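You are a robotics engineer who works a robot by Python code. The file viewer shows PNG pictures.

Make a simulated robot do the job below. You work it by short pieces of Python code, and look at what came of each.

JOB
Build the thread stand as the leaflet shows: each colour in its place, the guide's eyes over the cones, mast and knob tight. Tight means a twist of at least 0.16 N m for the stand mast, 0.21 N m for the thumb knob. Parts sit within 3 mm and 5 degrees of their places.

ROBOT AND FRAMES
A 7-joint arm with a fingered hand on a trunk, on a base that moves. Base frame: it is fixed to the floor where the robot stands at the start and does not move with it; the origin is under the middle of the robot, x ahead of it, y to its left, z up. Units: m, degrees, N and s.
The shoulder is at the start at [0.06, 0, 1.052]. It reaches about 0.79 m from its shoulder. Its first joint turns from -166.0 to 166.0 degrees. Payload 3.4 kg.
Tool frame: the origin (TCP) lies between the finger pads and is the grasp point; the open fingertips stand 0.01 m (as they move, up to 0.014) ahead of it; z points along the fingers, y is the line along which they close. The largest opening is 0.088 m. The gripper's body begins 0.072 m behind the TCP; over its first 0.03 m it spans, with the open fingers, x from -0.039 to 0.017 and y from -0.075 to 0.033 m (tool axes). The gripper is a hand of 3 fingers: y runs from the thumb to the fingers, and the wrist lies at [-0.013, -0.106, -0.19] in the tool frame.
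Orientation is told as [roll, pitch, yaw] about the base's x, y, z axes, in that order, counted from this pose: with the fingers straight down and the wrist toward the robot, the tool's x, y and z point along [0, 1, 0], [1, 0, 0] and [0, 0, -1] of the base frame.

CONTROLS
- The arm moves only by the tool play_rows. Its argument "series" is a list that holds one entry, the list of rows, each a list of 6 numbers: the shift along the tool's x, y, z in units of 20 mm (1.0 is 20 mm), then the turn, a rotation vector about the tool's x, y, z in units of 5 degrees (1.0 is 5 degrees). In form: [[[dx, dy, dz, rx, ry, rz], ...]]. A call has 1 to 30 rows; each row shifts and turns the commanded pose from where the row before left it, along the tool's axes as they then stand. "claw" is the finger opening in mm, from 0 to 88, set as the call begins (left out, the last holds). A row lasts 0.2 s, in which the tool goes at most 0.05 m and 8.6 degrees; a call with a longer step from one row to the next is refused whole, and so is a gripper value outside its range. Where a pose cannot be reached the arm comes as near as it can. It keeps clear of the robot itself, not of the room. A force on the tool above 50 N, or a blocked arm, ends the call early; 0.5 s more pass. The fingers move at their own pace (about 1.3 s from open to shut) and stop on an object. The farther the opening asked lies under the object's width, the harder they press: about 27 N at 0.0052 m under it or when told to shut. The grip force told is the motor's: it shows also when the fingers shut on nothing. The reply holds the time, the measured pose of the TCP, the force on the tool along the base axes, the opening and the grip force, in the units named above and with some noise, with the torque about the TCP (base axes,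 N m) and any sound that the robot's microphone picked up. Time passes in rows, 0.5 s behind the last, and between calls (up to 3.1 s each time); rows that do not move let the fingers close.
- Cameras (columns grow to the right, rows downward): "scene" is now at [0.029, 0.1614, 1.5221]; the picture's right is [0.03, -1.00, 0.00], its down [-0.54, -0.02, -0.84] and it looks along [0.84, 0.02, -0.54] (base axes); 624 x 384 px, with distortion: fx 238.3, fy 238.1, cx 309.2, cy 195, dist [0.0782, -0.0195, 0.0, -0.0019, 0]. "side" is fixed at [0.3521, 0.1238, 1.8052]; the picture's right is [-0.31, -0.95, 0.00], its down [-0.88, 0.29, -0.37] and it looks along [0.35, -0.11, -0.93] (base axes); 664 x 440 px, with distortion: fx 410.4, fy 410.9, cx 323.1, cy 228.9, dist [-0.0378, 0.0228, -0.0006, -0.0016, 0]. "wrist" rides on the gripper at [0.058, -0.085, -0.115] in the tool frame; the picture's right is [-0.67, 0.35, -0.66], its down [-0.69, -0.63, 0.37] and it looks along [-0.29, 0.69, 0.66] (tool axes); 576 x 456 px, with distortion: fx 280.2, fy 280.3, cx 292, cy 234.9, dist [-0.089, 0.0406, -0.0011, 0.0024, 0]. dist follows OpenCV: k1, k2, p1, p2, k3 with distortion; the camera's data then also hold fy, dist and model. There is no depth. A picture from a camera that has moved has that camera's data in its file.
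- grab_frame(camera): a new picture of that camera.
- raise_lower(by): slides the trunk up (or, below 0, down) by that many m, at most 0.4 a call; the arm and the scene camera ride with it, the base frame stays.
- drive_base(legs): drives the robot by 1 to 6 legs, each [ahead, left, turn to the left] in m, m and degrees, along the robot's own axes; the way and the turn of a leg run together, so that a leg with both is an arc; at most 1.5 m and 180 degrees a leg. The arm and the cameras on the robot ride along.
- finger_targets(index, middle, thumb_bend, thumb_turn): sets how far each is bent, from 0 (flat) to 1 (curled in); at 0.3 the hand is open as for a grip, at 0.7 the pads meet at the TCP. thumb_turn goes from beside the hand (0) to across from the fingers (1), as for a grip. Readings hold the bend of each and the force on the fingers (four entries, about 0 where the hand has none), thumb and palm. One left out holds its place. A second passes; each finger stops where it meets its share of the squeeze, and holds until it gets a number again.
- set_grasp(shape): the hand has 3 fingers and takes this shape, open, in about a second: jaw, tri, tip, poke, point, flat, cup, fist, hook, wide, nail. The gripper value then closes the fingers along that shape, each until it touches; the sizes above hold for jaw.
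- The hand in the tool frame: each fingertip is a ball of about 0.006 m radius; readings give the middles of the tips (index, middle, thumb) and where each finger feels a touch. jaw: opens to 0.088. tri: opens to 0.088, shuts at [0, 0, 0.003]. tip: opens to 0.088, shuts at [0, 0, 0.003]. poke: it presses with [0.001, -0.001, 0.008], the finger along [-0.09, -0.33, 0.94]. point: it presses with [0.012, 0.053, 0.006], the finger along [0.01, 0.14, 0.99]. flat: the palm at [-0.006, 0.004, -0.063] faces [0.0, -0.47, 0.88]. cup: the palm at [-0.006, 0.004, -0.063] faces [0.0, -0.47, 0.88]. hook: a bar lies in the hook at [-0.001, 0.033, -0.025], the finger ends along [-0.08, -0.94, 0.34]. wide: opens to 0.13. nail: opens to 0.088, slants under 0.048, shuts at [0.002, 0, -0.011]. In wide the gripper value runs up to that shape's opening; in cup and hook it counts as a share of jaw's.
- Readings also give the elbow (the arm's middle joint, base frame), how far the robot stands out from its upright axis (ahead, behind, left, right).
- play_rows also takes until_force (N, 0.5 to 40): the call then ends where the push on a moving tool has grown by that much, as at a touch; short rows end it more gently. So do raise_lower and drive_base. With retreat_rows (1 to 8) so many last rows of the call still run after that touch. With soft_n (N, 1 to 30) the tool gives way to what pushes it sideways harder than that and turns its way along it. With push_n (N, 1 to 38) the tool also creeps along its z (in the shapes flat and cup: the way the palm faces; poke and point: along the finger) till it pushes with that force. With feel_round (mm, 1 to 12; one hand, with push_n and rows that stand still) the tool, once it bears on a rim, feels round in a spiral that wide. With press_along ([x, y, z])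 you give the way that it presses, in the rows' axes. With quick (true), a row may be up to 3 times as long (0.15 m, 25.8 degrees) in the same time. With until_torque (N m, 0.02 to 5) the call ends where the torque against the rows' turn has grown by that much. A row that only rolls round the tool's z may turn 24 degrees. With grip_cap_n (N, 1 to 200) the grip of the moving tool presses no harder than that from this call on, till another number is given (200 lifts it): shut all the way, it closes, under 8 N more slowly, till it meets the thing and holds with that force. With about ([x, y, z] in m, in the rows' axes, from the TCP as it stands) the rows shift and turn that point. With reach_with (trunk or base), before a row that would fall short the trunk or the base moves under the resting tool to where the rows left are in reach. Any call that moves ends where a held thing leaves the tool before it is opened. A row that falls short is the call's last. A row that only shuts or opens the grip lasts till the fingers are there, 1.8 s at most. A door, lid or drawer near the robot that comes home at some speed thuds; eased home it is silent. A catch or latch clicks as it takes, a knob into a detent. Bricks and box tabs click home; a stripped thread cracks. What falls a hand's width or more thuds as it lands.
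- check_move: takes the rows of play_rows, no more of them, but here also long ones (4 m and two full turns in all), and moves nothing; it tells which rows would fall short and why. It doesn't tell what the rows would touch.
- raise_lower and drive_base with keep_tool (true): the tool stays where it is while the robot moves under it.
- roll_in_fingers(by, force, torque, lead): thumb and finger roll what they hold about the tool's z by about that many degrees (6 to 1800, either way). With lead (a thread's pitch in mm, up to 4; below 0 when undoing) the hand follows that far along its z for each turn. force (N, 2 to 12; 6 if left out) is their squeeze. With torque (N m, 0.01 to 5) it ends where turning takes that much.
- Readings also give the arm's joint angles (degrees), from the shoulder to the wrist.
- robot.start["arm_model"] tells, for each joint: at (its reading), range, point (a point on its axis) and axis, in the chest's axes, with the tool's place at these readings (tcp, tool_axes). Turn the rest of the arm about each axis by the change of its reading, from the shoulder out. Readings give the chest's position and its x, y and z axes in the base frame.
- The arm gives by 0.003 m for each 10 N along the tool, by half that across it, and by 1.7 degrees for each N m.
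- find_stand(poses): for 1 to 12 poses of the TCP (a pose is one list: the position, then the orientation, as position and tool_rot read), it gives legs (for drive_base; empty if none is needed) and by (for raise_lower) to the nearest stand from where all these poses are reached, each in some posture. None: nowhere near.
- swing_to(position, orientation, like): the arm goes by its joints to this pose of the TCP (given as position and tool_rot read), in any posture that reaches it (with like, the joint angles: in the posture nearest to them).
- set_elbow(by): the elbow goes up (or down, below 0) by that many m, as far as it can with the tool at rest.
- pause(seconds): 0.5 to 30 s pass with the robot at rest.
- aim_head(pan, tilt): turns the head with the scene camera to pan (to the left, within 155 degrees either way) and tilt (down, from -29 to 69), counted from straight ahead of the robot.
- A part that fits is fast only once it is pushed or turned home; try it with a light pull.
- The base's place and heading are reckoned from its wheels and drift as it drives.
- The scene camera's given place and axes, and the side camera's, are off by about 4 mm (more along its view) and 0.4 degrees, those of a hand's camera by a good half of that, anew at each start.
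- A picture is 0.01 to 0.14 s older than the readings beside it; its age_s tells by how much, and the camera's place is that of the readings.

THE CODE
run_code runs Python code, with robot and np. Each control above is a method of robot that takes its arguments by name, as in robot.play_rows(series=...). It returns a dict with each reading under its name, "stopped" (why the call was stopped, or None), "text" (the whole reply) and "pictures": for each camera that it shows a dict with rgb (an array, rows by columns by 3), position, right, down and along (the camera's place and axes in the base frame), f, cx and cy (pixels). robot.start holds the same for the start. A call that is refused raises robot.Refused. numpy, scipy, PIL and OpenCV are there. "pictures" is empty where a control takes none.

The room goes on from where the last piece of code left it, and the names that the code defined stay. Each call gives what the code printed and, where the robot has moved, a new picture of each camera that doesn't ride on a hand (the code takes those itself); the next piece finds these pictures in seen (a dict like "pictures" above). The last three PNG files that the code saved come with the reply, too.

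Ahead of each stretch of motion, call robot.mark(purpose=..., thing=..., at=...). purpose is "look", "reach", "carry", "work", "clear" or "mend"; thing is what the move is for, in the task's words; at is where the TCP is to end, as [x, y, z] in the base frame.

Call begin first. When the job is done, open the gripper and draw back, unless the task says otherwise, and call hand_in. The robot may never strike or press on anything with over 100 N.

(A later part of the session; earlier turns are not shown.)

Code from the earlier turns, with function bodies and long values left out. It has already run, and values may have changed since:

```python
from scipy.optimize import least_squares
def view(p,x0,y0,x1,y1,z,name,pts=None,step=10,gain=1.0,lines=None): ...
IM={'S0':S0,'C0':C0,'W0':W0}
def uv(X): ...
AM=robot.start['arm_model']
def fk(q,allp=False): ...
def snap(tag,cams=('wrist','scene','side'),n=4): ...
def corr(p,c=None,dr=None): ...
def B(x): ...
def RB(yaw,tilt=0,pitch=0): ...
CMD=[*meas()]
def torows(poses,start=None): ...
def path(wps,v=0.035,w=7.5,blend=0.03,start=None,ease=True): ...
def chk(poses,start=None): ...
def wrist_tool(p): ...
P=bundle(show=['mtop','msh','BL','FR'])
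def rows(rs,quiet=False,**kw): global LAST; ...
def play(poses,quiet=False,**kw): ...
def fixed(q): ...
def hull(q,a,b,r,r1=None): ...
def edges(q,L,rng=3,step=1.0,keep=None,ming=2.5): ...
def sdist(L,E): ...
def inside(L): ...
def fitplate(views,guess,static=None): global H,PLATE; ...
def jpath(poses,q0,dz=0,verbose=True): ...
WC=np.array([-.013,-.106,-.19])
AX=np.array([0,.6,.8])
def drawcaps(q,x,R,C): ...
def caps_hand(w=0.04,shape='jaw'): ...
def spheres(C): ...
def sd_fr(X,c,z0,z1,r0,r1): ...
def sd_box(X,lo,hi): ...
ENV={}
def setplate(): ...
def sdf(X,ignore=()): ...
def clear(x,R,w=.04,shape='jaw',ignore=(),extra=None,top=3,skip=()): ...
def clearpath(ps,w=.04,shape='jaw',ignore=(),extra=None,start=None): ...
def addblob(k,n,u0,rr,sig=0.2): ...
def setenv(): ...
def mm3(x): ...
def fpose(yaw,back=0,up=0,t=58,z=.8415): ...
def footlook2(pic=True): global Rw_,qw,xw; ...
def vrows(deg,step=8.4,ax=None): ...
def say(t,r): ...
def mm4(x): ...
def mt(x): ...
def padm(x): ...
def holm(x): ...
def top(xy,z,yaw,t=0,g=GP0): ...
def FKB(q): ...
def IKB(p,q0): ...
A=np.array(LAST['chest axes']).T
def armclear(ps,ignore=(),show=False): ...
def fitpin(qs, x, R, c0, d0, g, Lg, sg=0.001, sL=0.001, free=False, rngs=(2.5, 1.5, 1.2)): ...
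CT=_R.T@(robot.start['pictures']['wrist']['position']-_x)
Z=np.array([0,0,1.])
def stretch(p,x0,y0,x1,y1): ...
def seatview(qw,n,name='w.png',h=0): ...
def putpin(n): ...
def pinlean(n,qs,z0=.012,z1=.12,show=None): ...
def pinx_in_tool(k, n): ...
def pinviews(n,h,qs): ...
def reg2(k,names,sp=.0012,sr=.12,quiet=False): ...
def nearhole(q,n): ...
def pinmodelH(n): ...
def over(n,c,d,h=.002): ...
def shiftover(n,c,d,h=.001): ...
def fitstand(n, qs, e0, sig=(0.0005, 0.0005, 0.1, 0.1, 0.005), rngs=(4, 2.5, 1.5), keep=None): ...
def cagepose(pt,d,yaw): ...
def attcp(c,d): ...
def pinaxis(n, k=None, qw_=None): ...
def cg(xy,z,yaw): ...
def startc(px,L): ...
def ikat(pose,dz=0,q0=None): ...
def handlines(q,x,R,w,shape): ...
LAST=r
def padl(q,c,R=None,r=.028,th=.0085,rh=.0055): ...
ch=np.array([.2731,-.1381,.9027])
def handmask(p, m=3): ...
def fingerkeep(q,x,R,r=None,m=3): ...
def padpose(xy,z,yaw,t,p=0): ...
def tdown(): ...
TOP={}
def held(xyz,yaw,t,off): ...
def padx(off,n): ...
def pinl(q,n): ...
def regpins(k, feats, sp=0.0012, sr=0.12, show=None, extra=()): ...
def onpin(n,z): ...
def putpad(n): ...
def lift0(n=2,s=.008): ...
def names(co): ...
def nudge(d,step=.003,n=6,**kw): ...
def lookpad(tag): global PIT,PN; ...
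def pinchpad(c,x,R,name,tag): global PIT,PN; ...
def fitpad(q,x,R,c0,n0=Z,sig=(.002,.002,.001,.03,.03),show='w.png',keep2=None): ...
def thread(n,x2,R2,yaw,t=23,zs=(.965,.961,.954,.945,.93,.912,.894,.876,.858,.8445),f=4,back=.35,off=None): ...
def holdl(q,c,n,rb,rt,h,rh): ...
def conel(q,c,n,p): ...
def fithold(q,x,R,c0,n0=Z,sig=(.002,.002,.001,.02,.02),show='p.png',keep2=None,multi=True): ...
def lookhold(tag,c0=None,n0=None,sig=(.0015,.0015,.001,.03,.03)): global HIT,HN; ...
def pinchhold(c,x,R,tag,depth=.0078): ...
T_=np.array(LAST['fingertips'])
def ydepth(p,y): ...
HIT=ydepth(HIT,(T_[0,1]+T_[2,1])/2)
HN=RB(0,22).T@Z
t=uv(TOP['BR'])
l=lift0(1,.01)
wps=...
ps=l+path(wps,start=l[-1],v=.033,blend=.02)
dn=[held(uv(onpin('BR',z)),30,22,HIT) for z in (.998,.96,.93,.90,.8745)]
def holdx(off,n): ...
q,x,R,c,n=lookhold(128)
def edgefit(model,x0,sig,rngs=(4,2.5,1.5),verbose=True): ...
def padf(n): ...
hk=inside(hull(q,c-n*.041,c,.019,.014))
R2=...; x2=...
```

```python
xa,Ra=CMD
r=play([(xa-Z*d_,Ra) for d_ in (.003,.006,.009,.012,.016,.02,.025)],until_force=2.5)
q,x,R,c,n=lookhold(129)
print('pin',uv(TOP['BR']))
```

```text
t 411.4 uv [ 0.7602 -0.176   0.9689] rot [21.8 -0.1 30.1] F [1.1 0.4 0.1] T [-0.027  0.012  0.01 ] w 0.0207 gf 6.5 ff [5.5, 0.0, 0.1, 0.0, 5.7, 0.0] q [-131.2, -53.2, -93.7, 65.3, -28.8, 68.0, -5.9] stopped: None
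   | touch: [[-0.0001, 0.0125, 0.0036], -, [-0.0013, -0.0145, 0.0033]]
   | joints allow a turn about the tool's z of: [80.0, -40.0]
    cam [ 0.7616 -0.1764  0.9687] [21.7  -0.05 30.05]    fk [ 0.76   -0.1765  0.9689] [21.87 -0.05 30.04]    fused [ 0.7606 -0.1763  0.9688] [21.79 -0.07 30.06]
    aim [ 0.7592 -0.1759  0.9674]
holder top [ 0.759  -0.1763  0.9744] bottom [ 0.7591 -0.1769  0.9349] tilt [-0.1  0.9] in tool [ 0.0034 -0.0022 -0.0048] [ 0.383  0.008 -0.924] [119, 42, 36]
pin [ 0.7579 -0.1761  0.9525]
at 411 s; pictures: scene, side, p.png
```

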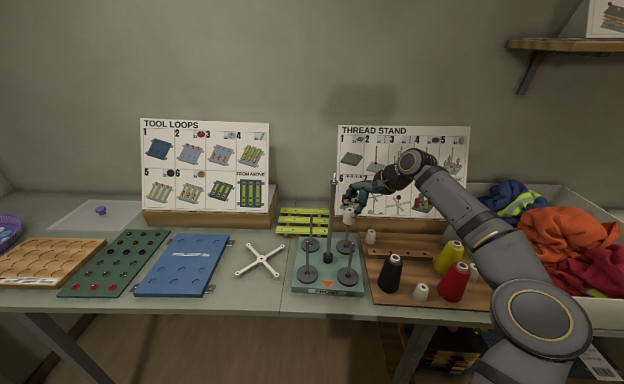

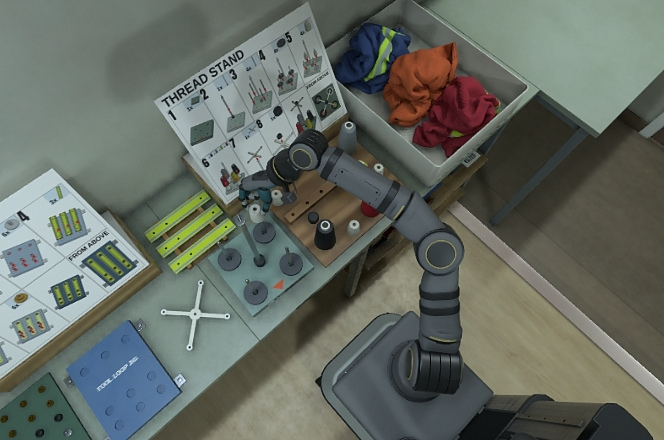

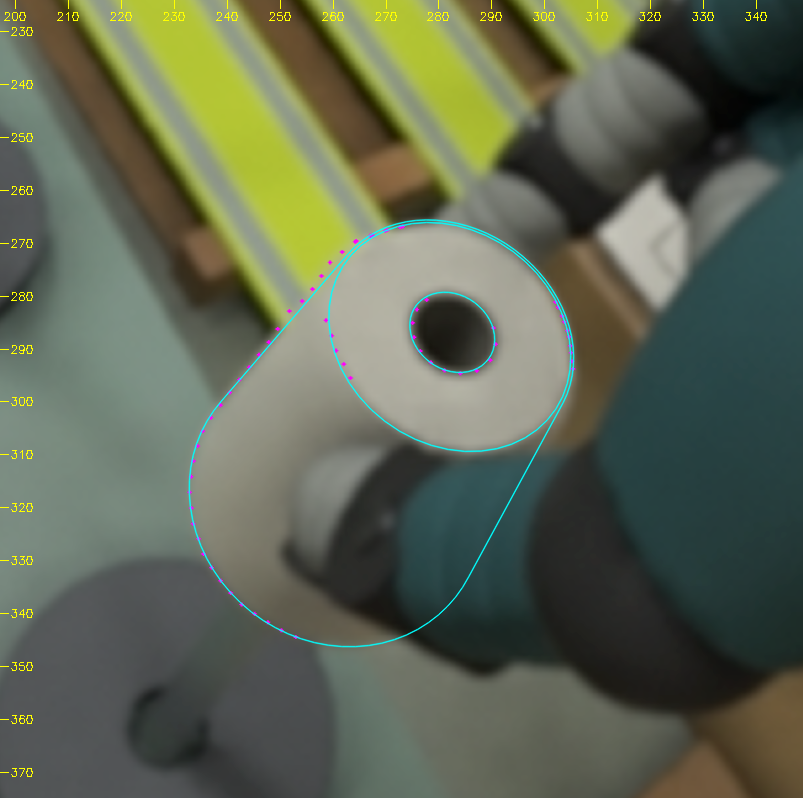

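```python
def slide(n,z0,z1,lat=(0,0),f=3.5,step=.015,**kw):
    xa,Ra=CMD;d=onpin(n,min(z1,.95)-.02)-onpin(n,min(z0,.97)-.02);d[2]=z1-z0
    k=int(np.ceil((z0-z1)/step))
    return play([(xa+d*i/k+B([lat[0],lat[1],0])*min(1,i/2),Ra) for i in range(1,k+1)],until_force=f,**kw)
r=slide('BR',.9744,.868,lat=(-.0005,0))
q,x,R,c,n=lookhold(130)
print('pin',uv(onpin('BR',.87)))
```

```text
t 416.4 uv [ 0.7579 -0.1762  0.8672] rot [21.8 -0.1 30.1] F [0.9 0.5 2.9] T [0.04  0.015 0.02 ] w 0.0214 gf 5.5 ff [6.1, 0.1, 0.0, 0.0, 6.1, 0.0] q [-125.6, -59.2, -97.7, 81.3, -32.1, 53.4, -7.6] stopped: stopped in row 8: the force on the tool changed by as much as was asked; the commanded pose now lies on the row's line, as far along as the tool got
   | touch: [[0.0001, 0.0126, 0.0036], -, [0.0001, -0.0138, 0.0036]]
   | joints allow a turn about the tool's z of: [100.0, -60.0]
   | stopped in row 8: the force on the tool changed by as much as was asked; the commanded pose now lies on the row's line, as far along as the tool got
    cam [ 0.7595 -0.1747  0.8683] [21.64 -0.17 30.19]    fk [ 0.7577 -0.1758  0.868 ] [21.88 -0.02 30.12]    fused [ 0.7584 -0.1756  0.8678] [21.77 -0.1  30.13]
    aim [ 0.7593 -0.177   0.8624]
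holder top [ 0.7568 -0.1746  0.8743] bottom [ 0.7573 -0.175   0.8348] tilt [-0.7  0.6] in tool [ 0.0035 -0.0022 -0.0051] [ 0.384 -0.002 -0.924] [93, 27, 31]
pin [ 0.7572 -0.1766  0.87  ]
at 416 s; pictures: scene, side, p.png
```

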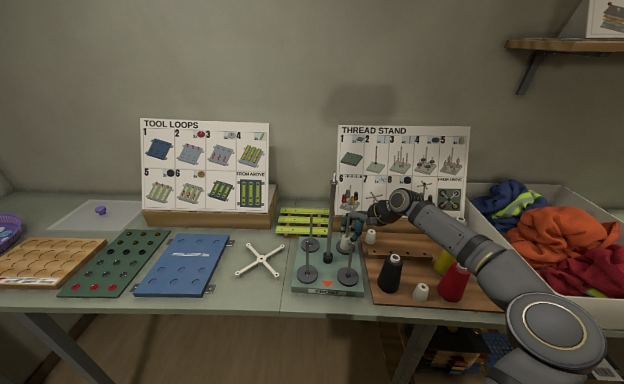

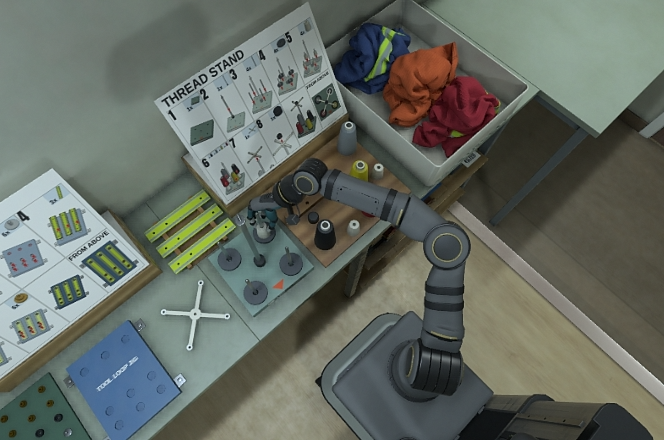

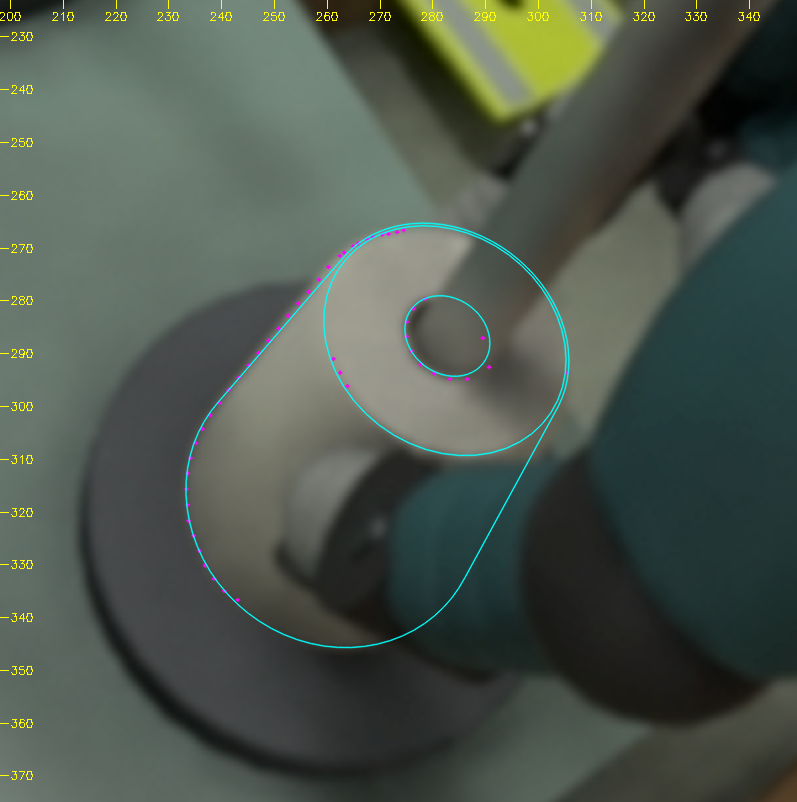

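```python
def puthold(n): ENV['hold'+n]=('fr',uv(P[n]),.834,.8745,.0175,.0125)
puthold('BR')
X,Rt,pts,axs=fk(LAST['joint angles'],True);pts=pts@A.T+ch
print(np.array([uv(p_) for p_ in pts]),uv(np.array(LAST['elbow'])),LAST['chest position'],WC,AX)
```

```text
[[ 0.2532 -0.2383  0.7495]
 [ 0.2532 -0.2384  0.903 ]
 [ 0.2925 -0.2928  0.943 ]
 [ 0.413  -0.4018  1.0324]
 [ 0.5162 -0.3871  1.0467]
 [ 0.7084 -0.2999  1.0389]
 [ 0.7344 -0.2608  0.987 ]] [ 0.4117 -0.4023  1.0338] [0.2724, -0.1389, 0.9034] [-0.013 -0.106 -0.19 ] [0.  0.6 0.8]
at 416 s; pictures: none, as the robot has not moved
```

```python
L1=np.linalg.norm(pts[3]-pts[1]);L2=np.linalg.norm(pts[5]-pts[3]);print(L1,L2)
def elbowc(pose,dz=0):
    S=uv(np.array(LAST['chest position']));S=np.array([.2532,-.2384,S[2]+dz]);W=uv(pose[0]+pose[1]@WC);d=np.linalg.norm(W-S);e=(W-S)/d
    a=(L1**2-L2**2+d*d)/(2*d);h=np.sqrt(max(L1**2-a*a,0));up=Z-e*e[2];up/=np.linalg.norm(up);rt=np.cross(e,up)
    return S,W,S+e*a,h,up,rt,d
def swivel():
    S,W,C,h,up,rt,d=elbowc(CMD);v=uv(np.array(LAST['elbow']))-C;return np.degrees(np.arctan2(v@rt,v@up))
def forearm(pose,phis=(-30,0,30,60,80),dz=0,ignore=()):
    S,W,C,h,up,rt,d=elbowc(pose,dz);o=[]
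    for ph in phis:
        E=C+h*(np.cos(np.radians(ph))*up+np.sin(np.radians(ph))*rt);X=np.linspace(E,W,40);D={n:(v-.048).min() for n,v in sdf(X,ignore).items()};n=min(D,key=D.get)
        ax=uv(pose[1]@AX);j6=np.degrees(np.arccos((W-E)@ax/L2));o.append('%d:%d%s/j%d'%(ph,D[n]*1000,n,j6))
    return 'd%.3f '%d+' '.join(o)
print(swivel())
for nm,yaws in [('hA',(-75,-70,-65,-140,-150,100,120)),('hC',(-105,-100,-50)),('hD',(-65,-60,-50))]:
    for yaw in yaws:
        pp=padpose(ENV[nm][1][:2],.8397,yaw,22)
        print(nm,yaw,clear(*pp,.04,'tip',top=2,ignore=(nm,'tray','table')),forearm(pp))
for pn,yaws in [('BL',(-90,-85,-80,-75)),('FL',(-100,-60)),('FR',(-60,))]:
    for yaw in yaws:
        for z in (1.01,.8745):
            pp=held(uv(onpin(pn,z)),yaw,22,HIT);print(pn,yaw,z,clear(*pp,.04,'tip',top=1,ignore=('pin'+pn,'pad'+pn)),forearm(pp))
```

```text
0.2626737170530718 0.3124954454421936
62.26709446379343
hA -75 [(9.2, 'mast', 'wrist'), (9.4, 'pinBR', 'flange')] d0.468 -30:10mast/j46 0:11mast/j53 30:11mast/j66 60:11mast/j82 80:11mast/j92
hA -70 [(15.1, 'leaflet', 'fing'), (17.3, 'pinBR', 'flange')] d0.461 -30:20mast/j42 0:21mast/j48 30:21mast/j62 60:21mast/j78 80:21mast/j89
hA -65 [(12.4, 'leaflet', 'fing'), (15.8, 'pinBR', 'cam')] d0.454 -30:25pinFR/j38 0:29pinFR/j44 30:30pinFR/j58 60:29pinFR/j74 80:28pinFR/j85
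hA -140 [(-1.3, 'leaflet', 'cam'), (7.8, 'stand', 'thumb')] d0.607 -30:-25pinFR/j121 0:-25pinFR/j121 30:-25pinFR/j121 60:-25pinFR/j121 80:-25pinFR/j121
hA -150 [(-8.2, 'leaflet', 'cam'), (3.2, 'stand', 'thumb')] d0.628 -30:-27pinFR/j128 0:-27pinFR/j128 30:-27pinFR/j128 60:-27pinFR/j128 80:-27pinFR/j128
hA 100 [(-35.9, 'leaflet', 'wrist'), (3.0, 'stand', 'thumb')] d0.681 -30:-33leaflet/j133 0:-33leaflet/j133 30:-33leaflet/j133 60:-33leaflet/j133 80:-33leaflet/j133
hA 120 [(-56.9, 'leaflet', 'wrist'), (-4.6, 'stand', 'thumb')] d0.700 -30:-54leaflet/j146 0:-54leaflet/j146 30:-54leaflet/j146 60:-54leaflet/j146 80:-54leaflet/j146
hC -105 [(14.3, 'black', 'thumb'), (18.2, 'red', 'fing')] d0.326 -30:69pinFR/j50 0:69pinFR/j62 30:69pinFR/j81 60:69pinFR/j103 80:69pinFR/j118
hC -100 [(15.0, 'red', 'fing'), (16.1, 'black', 'thumb')] d0.316 -30:77black/j46 0:77black/j58 30:77black/j78 60:77black/j100 80:77black/j115
hC -50 [(8.7, 'red', 'fing'), (39.0, 'black', 'tip')] d0.269 -30:128black/j31 0:128black/j18 30:128black/j33 60:128black/j56 80:128black/j72
hD -65 [(15.6, 'yellow', 'tip'), (15.8, 'bin', 'fing')] d0.400 -30:56red/j31 0:56red/j22 30:56red/j33 60:56red/j52 80:56red/j65
hD -60 [(15.2, 'bin', 'palm'), (17.5, 'yellow', 'tip')] d0.402 -30:60red/j34 0:60red/j23 30:60red/j31 60:60red/j49 80:60red/j62
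hD -50 [(11.2, 'bin', 'palm'), (21.7, 'yellow', 'tip')] d0.411 -30:69bin/j41 0:69bin/j26 30:69bin/j28 60:69bin/j44 80:67bin/j57
BL -90 1.01 [(14.4, 'mast', 'palm')] d0.571 -30:97mast/j108 0:93mast/j110 30:89mast/j113 60:85mast/j116 80:83collar/j118
BL -90 0.8745 [(15.8, 'mast', 'palm')] d0.522 -30:72pinFL/j83 0:68pinFL/j88 30:57pinFL/j98 60:41pinFL/j109 80:27pinFL/j116
BL -85 1.01 [(12.2, 'mast', 'palm')] d0.561 -30:99mast/j100 0:94mast/j103 30:87mast/j108 60:79mast/j114 80:76mast/j118
BL -85 0.8745 [(13.7, 'mast', 'palm')] d0.511 -30:70pinFL/j77 0:67pinFL/j83 30:58pinFL/j94 60:43pinFL/j106 80:29pinFL/j114
BL -80 1.01 [(10.7, 'mast', 'palm')] d0.551 -30:97mast/j94 0:93mast/j97 30:85mast/j104 60:76mast/j112 80:72mast/j117
BL -80 0.8745 [(12.2, 'mast', 'palm')] d0.500 -30:67pinFL/j72 0:65pinFL/j79 30:58pinFL/j90 60:44pinFL/j103 80:31pinFL/j112
BL -75 1.01 [(9.8, 'mast', 'palm')] d0.542 -30:94mast/j88 0:91mast/j92 30:83mast/j100 60:74mast/j109 80:69mast/j115
BL -75 0.8745 [(11.4, 'mast', 'palm')] d0.489 -30:62pinFL/j67 0:61pinFL/j74 30:56pinFL/j86 60:45pinFL/j100 80:33pinFL/j109
FL -100 1.01 [(53.0, 'mast', 'tip')] d0.520 -30:162mast/j107 0:160mast/j112 30:149mast/j122 60:132collar/j133 80:121collar/j141
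FL -100 0.8745 [(34.2, 'plate', 'tip')] d0.464 -30:108pinFL/j87 0:108pinFL/j94 30:102pinFL/j106 60:84pinFL/j121 80:67pinFL/j132
FL -60 1.01 [(28.1, 'mast', 'fing')] d0.445 -30:159mast/j72 0:159mast/j80 30:159mast/j94 60:152mast/j110 80:142collar/j122
FL -60 0.8745 [(27.7, 'mast', 'fing')] d0.378 -30:108pinFL/j52 0:108pinFL/j62 30:108pinFL/j79 60:108pinFL/j100 80:102pinFL/j113
FR -60 1.01 [(61.7, 'mast', 'tip')] d0.400 -30:132mast/j62 0:132mast/j69 30:132mast/j84 60:132mast/j103 80:132mast/j116
FR -60 0.8745 [(34.2, 'plate', 'tip')] d0.323 -30:107pinFR/j39 0:107pinFR/j50 30:107pinFR/j69 60:107pinFR/j91 80:106pinFR/j106
at 416 s; pictures: none, as the robot has not moved
```

```python
print(AM['range'])
xa,Ra=CMD
hA=(.8141,-.2657)
hov=padpose(hA,.850,-68,22)
wps=[(xa+B([.002,-.004,.018]),Ra),(xa+B([.014,-.04,.03]),RB(26,22)),padpose((.79,-.275),.905,-10,22),padpose((.805,-.285),.895,-50,22),padpose((.812,-.272),.874,-67,22),padpose(hA,.862,-68,22),hov]
ps=path(wps,v=.03,blend=.015)
clearpath(ps,.04,'tip',ignore=('padBR',));chk(ps)
for p_ in ps[-8:]: print(uv(p_[0]),forearm(p_))
```

```text
[[-164.0, 164.0], [-84.0, 118.0], [-147.0, 147.0], [2.0, 147.0], [-164.0, 164.0], [-115.0, 115.0], [-172.0, 172.0]]
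clearance [(4.6, 'holdBR', 'tip', 0), (6.7, 'hA', 'tip', 16), (7.9, 'pinBR', 'mid', 0), (13.4, 'leaflet', 'tip', 15), (22.6, 'stand', 'tip', 16)]
17 every row is in reach
fingertips at the last pose, as now bent (base frame): [[0.863, 0.08, 0.848], [0.833, 0.073, 0.895], [0.838, 0.103, 0.85]]
[ 0.7962 -0.2803  0.9023] d0.449 -30:107black/j44 0:107black/j35 30:107black/j40 60:106black/j54 80:98black/j65
[ 0.7988 -0.282   0.9005] d0.447 -30:104black/j41 0:104black/j34 30:104black/j41 60:103black/j57 80:94black/j68
[ 0.8014 -0.2838  0.8987] d0.447 -30:100collar/j39 0:102collar/j35 30:102collar/j45 60:101black/j61 80:90black/j72
[ 0.804  -0.2847  0.8962] d0.450 -30:85collar/j38 0:86collar/j38 30:86collar/j49 60:86collar/j65 80:85black/j77
[ 0.8068 -0.2806  0.8887] d0.454 -30:66collar/j39 0:66mast/j42 30:66mast/j54 60:66mast/j70 80:66mast/j81
[ 0.8097 -0.2749  0.8797] d0.460 -30:43mast/j42 0:44mast/j46 30:44mast/j59 60:44mast/j76 80:44mast/j86
[ 0.8129 -0.267   0.8616] d0.463 -30:26mast/j43 0:26mast/j48 30:26mast/j62 60:26mast/j78 80:26mast/j88
[ 0.8131 -0.2661  0.8517] d0.461 -30:25mast/j42 0:25mast/j47 30:25mast/j61 60:25mast/j77 80:25mast/j88
at 416 s; pictures: scene, side
```

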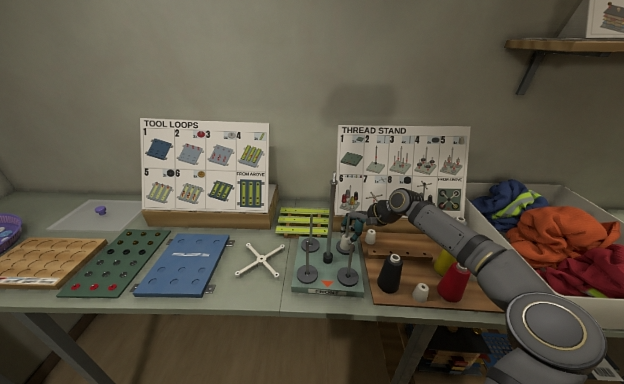

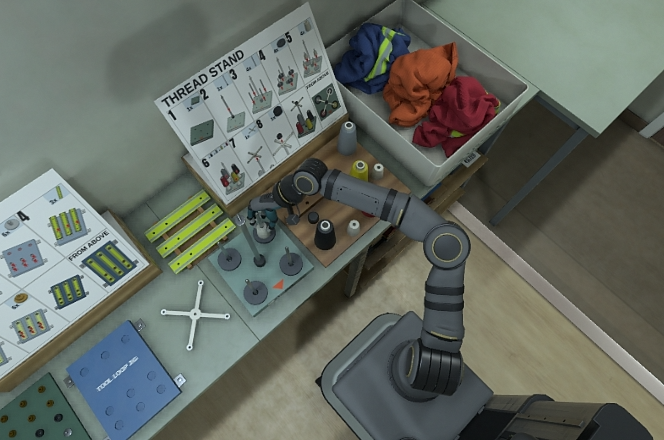

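```python
robot.mark(purpose='reach',thing='second cone holder',at=[float(v) for v in hov[0]])
r=rows([[0]*6]+torows(ps),claw=42)
snap(131)
q=fixed(corr(IM['W131']));x,R=wrist_tool(IM['W131'])
c,n=fithold(q,x,R,B([*hA,.8473]),sig=(.002,.002,.001,.01,.01))
print(swivel(),forearm(CMD))
view(q,0,0,576,456,1.5,'w.png',step=20,gain=1.3);
view(IM['S131'],190,130,380,320,5,'s.png',step=20,gain=1.3);
```

```text
t 421.6 uv [ 0.8129 -0.2663  0.8524] rot [ 21.8   0.1 -68.2] F [ 0.7 -1.2  0.2] T [-0.005  0.013 -0.02 ] w 0.0413 gf 0.1 ff [0.1, 0.0, 0.0, 0.0, 0.0, 0.0] q [-147.5, -37.4, -127.7, 86.8, -75.5, 60.3, 119.5] stopped: None
   | joints allow a turn about the tool's z of: [50.0, -60.0]
    cam [ 0.8147 -0.2661  0.8526] [ 21.62   0.04 -68.12]    fk [ 0.8133 -0.2672  0.8525] [ 21.71   0.12 -68.25]    fused [ 0.8137 -0.2665  0.8525] [ 21.71   0.09 -68.19]
holder top [ 0.8154 -0.2654  0.8468] bottom [ 0.8151 -0.2654  0.8073] tilt [ 0.4 -0. ] in tool [-0.0013 -0.0004  0.0057] [ 0.374  0.002 -0.927] [88, 104, 46]
29.422804369299605 d0.462 -30:24mast/j42 0:25mast/j48 30:25mast/j62 60:25mast/j78 80:25mast/j88
at 422 s; pictures: scene, side, p.png, w.png, s.png
```

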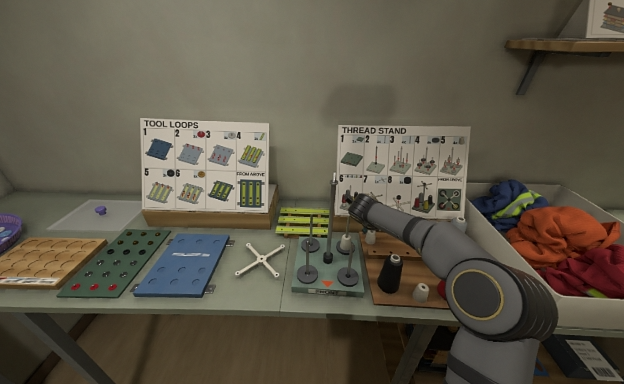

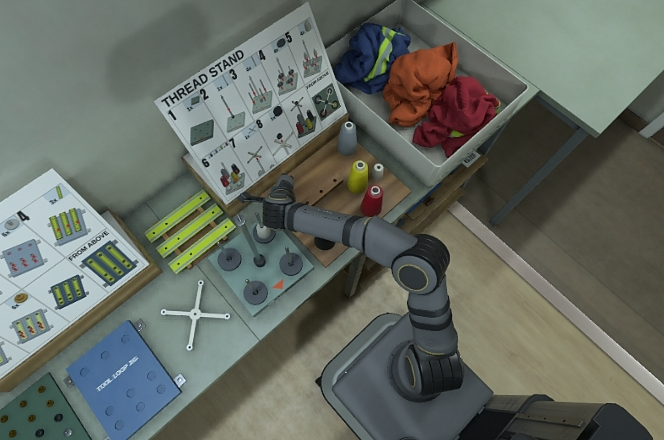

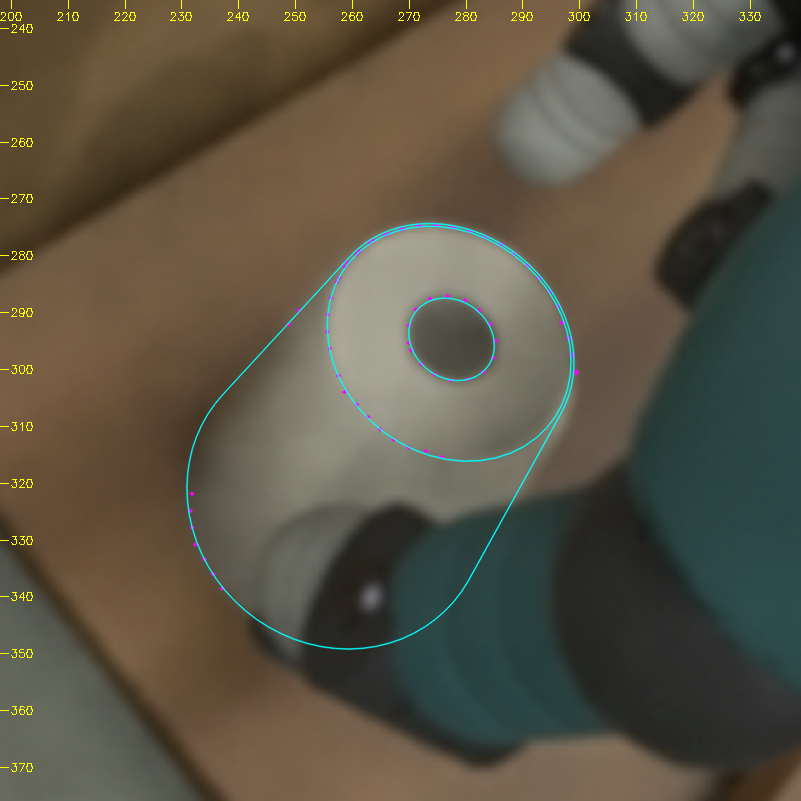

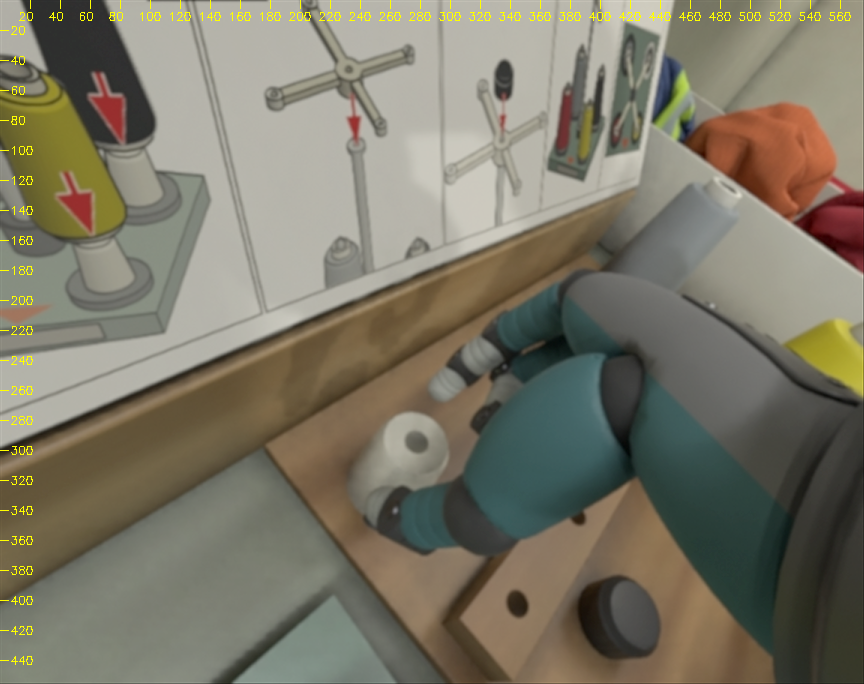

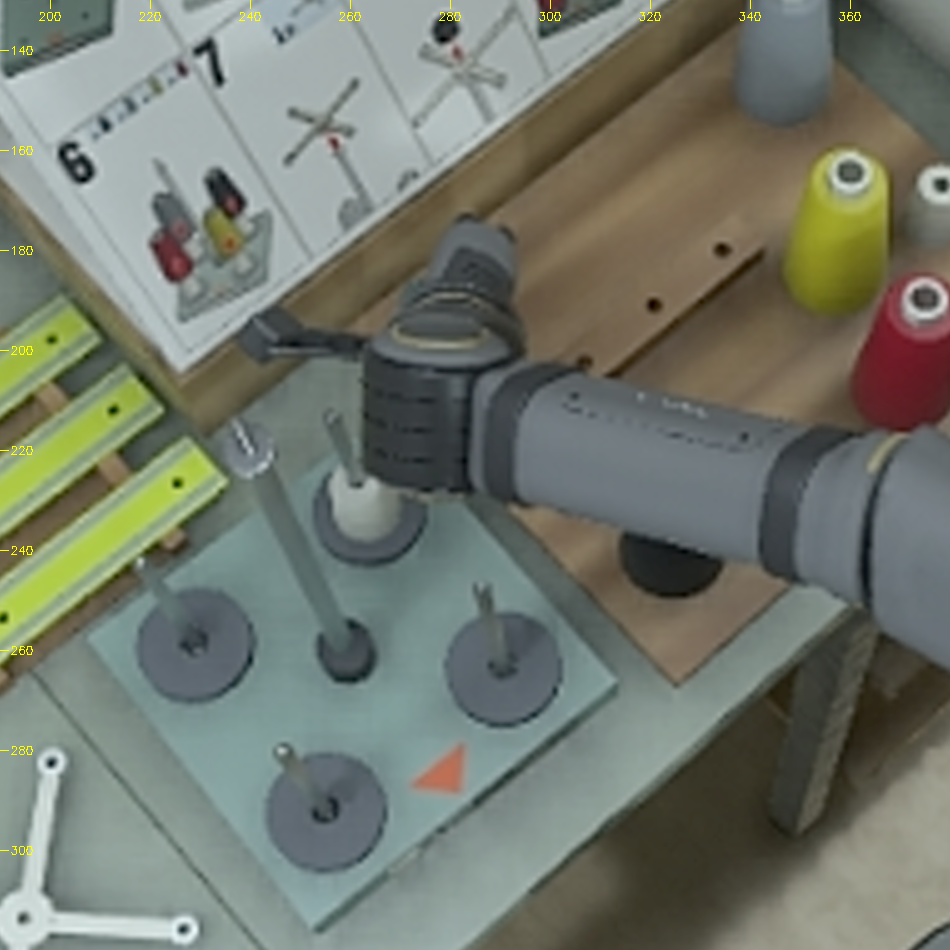

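```python
q,x,R,c,n=pinchhold(c,x,R,132)
print(LAST['fingertips'])
ENV.pop('hA',None)
HY=ydepth(HIT,np.mean(np.array(LAST['fingertips'])[[0,2],1]));print(HY)
HIT=(HIT+HY)/2
t=uv(TOP['FR']);l=lift0(1,.01)
wps=[held([.808,-.27,.90],-66,22,HIT),held([.76,-.27,.975],-62,22,HIT),held([.675,-.215,1.014],-58,22,HIT),held([.655,-.183,1.010],-57,22,HIT),held([t[0],t[1],.998],-57,22,HIT)]
ps=l+path(wps,start=l[-1],v=.033,blend=.02)
clearpath(ps,.026,'tip',extra=holdx(HIT,HN))
dn=[held(uv(onpin('FR',z)),-57,22,HIT) for z in (.998,.96,.93,.90,.8745)]
clearpath(dn,.04,'tip',ignore=('plate',),start=dn[0]);chk(ps+dn[1:])
for p_ in ps[:7]: print(uv(p_[0]),forearm(p_,(0,30,60)))
```

```text
corr [-0.0003  0.0003 -0.0118]
t 424.4 uv [ 0.8139 -0.2664  0.8396] rot [ 21.8   0.1 -68.2] F [-0.1 -0.4  0. ] T [-0.026 -0.01  -0.02 ] w 0.0253 gf 6.2 ff [4.5, 0.0, 0.0, 0.0, 4.6, 0.0] q [-145.7, -40.2, -124.5, 87.8, -79.5, 61.5, 121.7] stopped: None
   | mean force: [0.14, 0.02, 0.0]
   | touch: [[-0.0001, 0.0128, 0.0035], -, [0.0001, -0.0139, 0.0031]]
   | joints allow a turn about the tool's z of: [50.0, -170.0]
    cam [ 0.8143 -0.2664  0.8398] [ 21.61   0.07 -68.  ]    fk [ 0.813  -0.2657  0.8398] [ 21.63   0.24 -68.16]    fused [ 0.8138 -0.2662  0.8397] [ 21.68   0.14 -68.12]
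holder top [ 0.8144 -0.266   0.8455] bottom [ 0.8142 -0.266   0.806 ] tilt [ 0.3 -0.1] in tool [ 0.0023 -0.0003 -0.0052] [ 0.372  0.002 -0.928] [78, 50, 31]
[[0.0012, 0.0152, 0.0033], [-0.0067, -0.0031, -0.0453], [0.0002, -0.0192, 0.0022]]
[ 0.0034 -0.002  -0.0073]
clearance [(4.8, 'tray', 'holder', 0), (6.5, 'pinFR', 'holder', 11), (8.8, 'table', 'holder', 0), (13.0, 'leaflet', 'holder', 1), (19.0, 'mast', 'cam', 7)]
clearance [(5.5, 'pinFR', 'mid', 2), (23.4, 'padFR', 'tip', 4), (42.0, 'black', 'mid', 4), (52.3, 'pinFL', 'cam', 4), (55.4, 'table', 'tip', 4)]
16 every row is in reach
fingertips at the last pose, as now bent (base frame): [[0.676, 0.098, 0.865], [0.647, 0.088, 0.907], [0.647, 0.117, 0.866]]
[ 0.8138 -0.2662  0.8497] d0.462 0:25mast/j48 30:25mast/j61 60:25mast/j78
[ 0.8119 -0.2679  0.8645] d0.463 0:28mast/j49 30:28mast/j62 60:28mast/j78
[ 0.8056 -0.2706  0.8932] d0.463 0:35mast/j50 30:35mast/j63 60:35mast/j79
[ 0.7915 -0.2712  0.9193] d0.459 0:39collar/j52 30:39collar/j64 60:39collar/j80
[ 0.7754 -0.2712  0.9446] d0.454 0:50collar/j53 30:50collar/j66 60:50collar/j82
[ 0.7576 -0.2678  0.9666] d0.448 0:63mast/j55 30:63mast/j68 60:63mast/j84
[ 0.7352 -0.2549  0.9797] d0.436 0:73mast/j57 30:73mast/j70 60:73mast/j87
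at 424 s; pictures: scene, side, p.png
```

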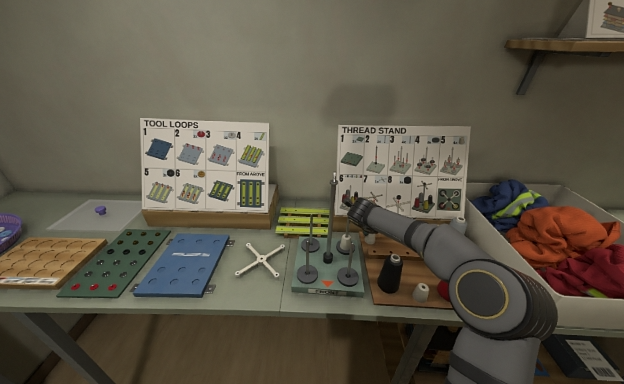

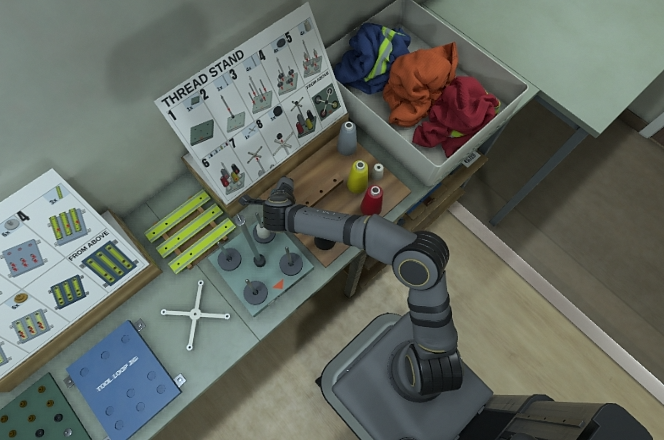

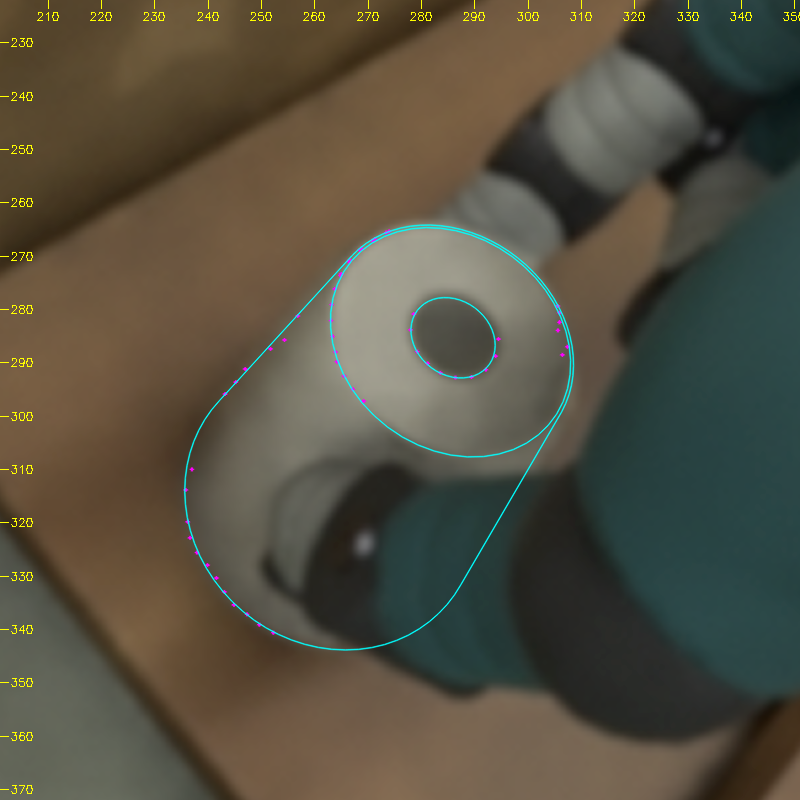

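```python
robot.mark(purpose='carry',thing='second cone holder to the front-right pin',at=[float(v) for v in dn[-1][0]])
r=play(ps)
q,x,R,c,n=lookhold(133)
print('pin',uv(TOP['FR']),LAST['fingertips'],swivel())
hk=inside(hull(q,c-n*.041,c,.019,.014))
qq,x2,R2=regpins('W133',[padf('BR'),padf('BL'),padf('FL'),padf('FR'),('s','BL',.02,.115),('s','BR',.06,.11),('s','FL',.02,.11),('s','FR',.02,.07),('m',.87,1.05)],show=(0,120,360,456),extra=(hk,),sp=.0008,sr=.08)
print('holder bottom',uv(x2+R2@(HIT-HN*.0395)),'pin',uv(TOP['FR']))
```

```text
t 427.4 uv [ 0.6487 -0.1755  0.9908] rot [ 22.2  -0.3 -57.4] F [ 1.   1.1 -0.5] T [-0.035 -0.028  0.   ] w 0.0246 gf 6.2 ff [4.5, 0.0, 0.1, 0.1, 4.5, 0.0] q [-83.6, -21.9, -49.1, 109.5, -57.9, 72.6, 111.1] stopped: None
   | touch: [[0.0002, 0.0133, 0.0029], -, [-0.0002, -0.014, 0.0029]]
   | joints allow a turn about the tool's z of: [100.0, -250.0]
    cam [ 0.6496 -0.1767  0.9915] [ 22.09  -0.36 -57.22]    fk [ 0.6487 -0.1767  0.9912] [ 22.03  -0.35 -57.21]    fused [ 0.649  -0.1763  0.9912] [ 22.11  -0.34 -57.28]
    aim [ 0.65   -0.1745  0.9911]
holder top [ 0.6493 -0.175   0.9993] bottom [ 0.6498 -0.1756  0.9598] tilt [-0.6  0.9] in tool [ 0.0036 -0.0016 -0.007 ] [ 0.375 -0.013 -0.927] [115, 37, 30]
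pin [ 0.6496 -0.1734  0.9525] [[0.0012, 0.0152, 0.0033], [-0.007, -0.0031, -0.0494], [0.0002, -0.0192, 0.0022]] 22.23936561594513
W133 shift [-0.1 -0.  -0.1] [ 0.02 -0.06  0.  ] tool [ 0.6496 -0.1767  0.9914] [112, 202, 108, 90, 65, 61, 31, 29, 24, 12, 12, 17, 180, 166]
holder bottom [ 0.6498 -0.1755  0.9597] pin [ 0.6496 -0.1734  0.9525]
at 427 s; pictures: scene, side, p.png, w.png
```

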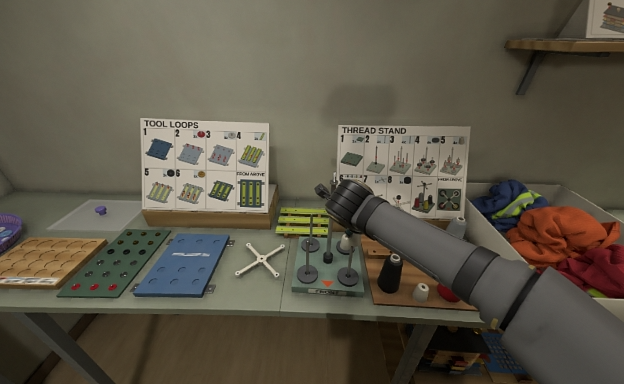

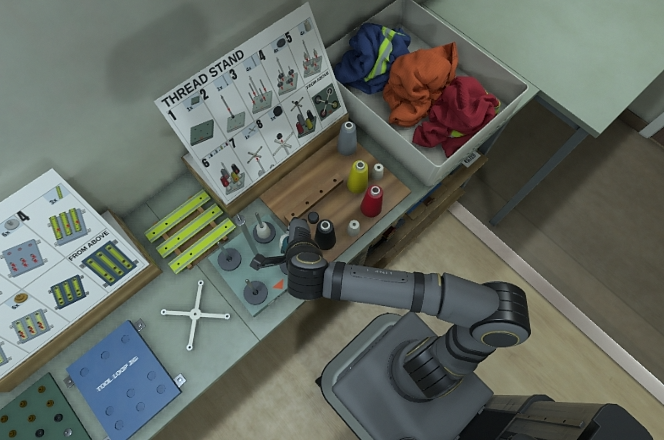

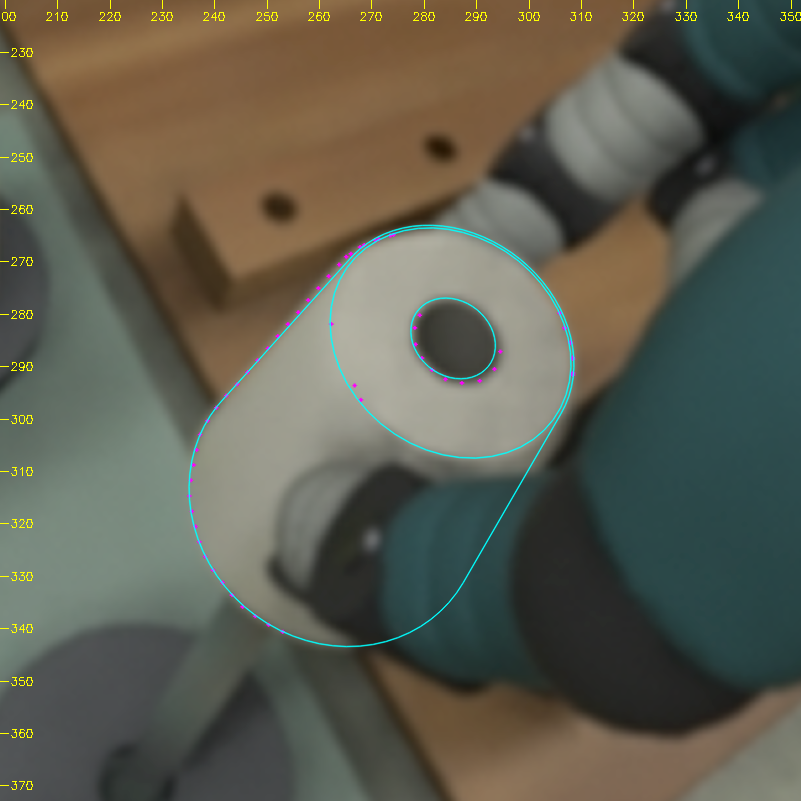

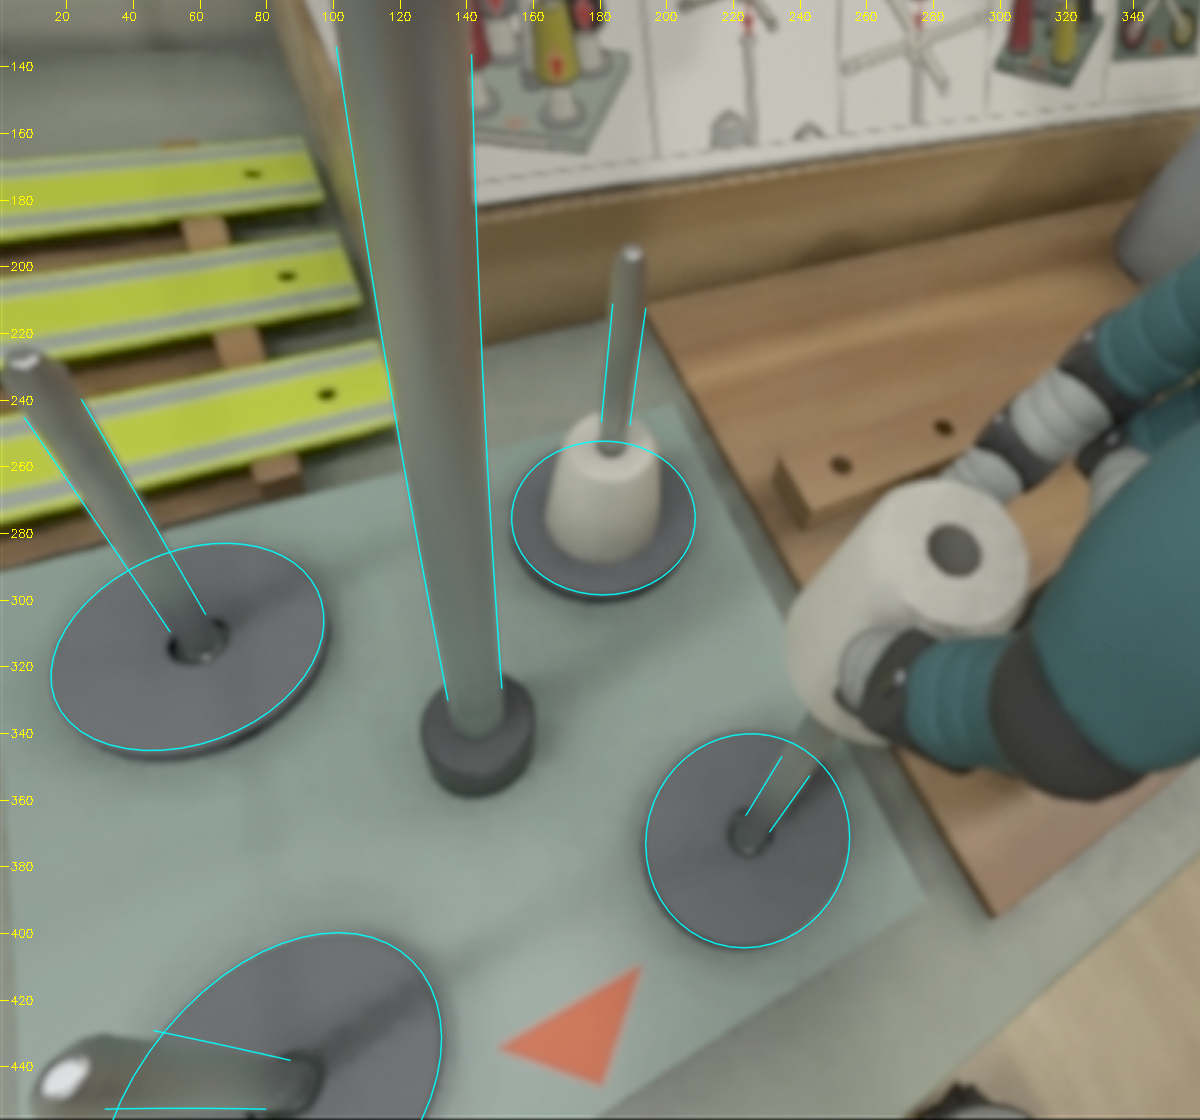

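```python
def threadh(n,bot,zt=.869,f=3,gain=1):
    xa,Ra=CMD;e=(TOP[n]-bot)*gain;e[2]=0;gap=bot[2]-TOP[n][2];print('corr',uv(e),'gap',gap);assert np.linalg.norm(e)<.006 and .002<gap<.012
    ps=[(xa+e*.7-Z*gap*.2,Ra),(xa+e-Z*gap*.5,Ra),(xa+e-Z*gap,Ra)]
    for dz in (.003,.007,.015,.03,.05,.07,.09,.11,.9525-(zt-.0395)):
        ps.append((xa+e-Z*gap+onpin(n,.9525-dz)-TOP[n],Ra))
    return play(ps,until_force=f)
r=threadh('FR',x2+R2@(HIT-HN*.0395))
q,x,R,c,n=lookhold(134)
print('pin',uv(onpin('FR',c[2])))
```

```text
corr [-0.0002  0.0021  0.    ] gap 0.007217767568754141
t 433.9 uv [ 0.6478 -0.1714  0.8645] rot [ 22.3  -0.2 -57.4] F [ 0.8 -1.9  2.2] T [-0.009  0.004 -0.01 ] w 0.0255 gf 6.6 ff [5.9, 0.2, 0.0, 0.0, 4.4, 0.1] q [-83.9, -12.6, -57.4, 127.3, -63.2, 51.6, 128.3] stopped: stopped in row 12: the force on the tool changed by as much as was asked; the commanded pose now lies on the row's line, as far along as the tool got
   | touch: [[-0.0005, 0.0139, 0.0028], -, [0.0001, -0.014, 0.0039]]
   | joints allow a turn about the tool's z of: [150.0, -200.0]
   | stopped in row 12: the force on the tool changed by as much as was asked; the commanded pose now lies on the row's line, as far along as the tool got
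    cam [ 0.6472 -0.1714  0.8644] [ 22.13  -0.21 -57.15]    fk [ 0.647  -0.1727  0.8658] [ 22.17  -0.2  -57.29]    fused [ 0.6473 -0.1719  0.8649] [ 22.2   -0.2  -57.29]
    aim [ 0.6464 -0.1735  0.861 ]
holder top [ 0.647  -0.1694  0.8737] bottom [ 0.6467 -0.1703  0.8342] tilt [0.5 1.3] in tool [ 0.0044 -0.0018 -0.0082] [ 0.394 -0.011 -0.919] [115, 50, 24]
pin [ 0.6481 -0.173   0.8737]
at 434 s; pictures: scene, side, p.png
```

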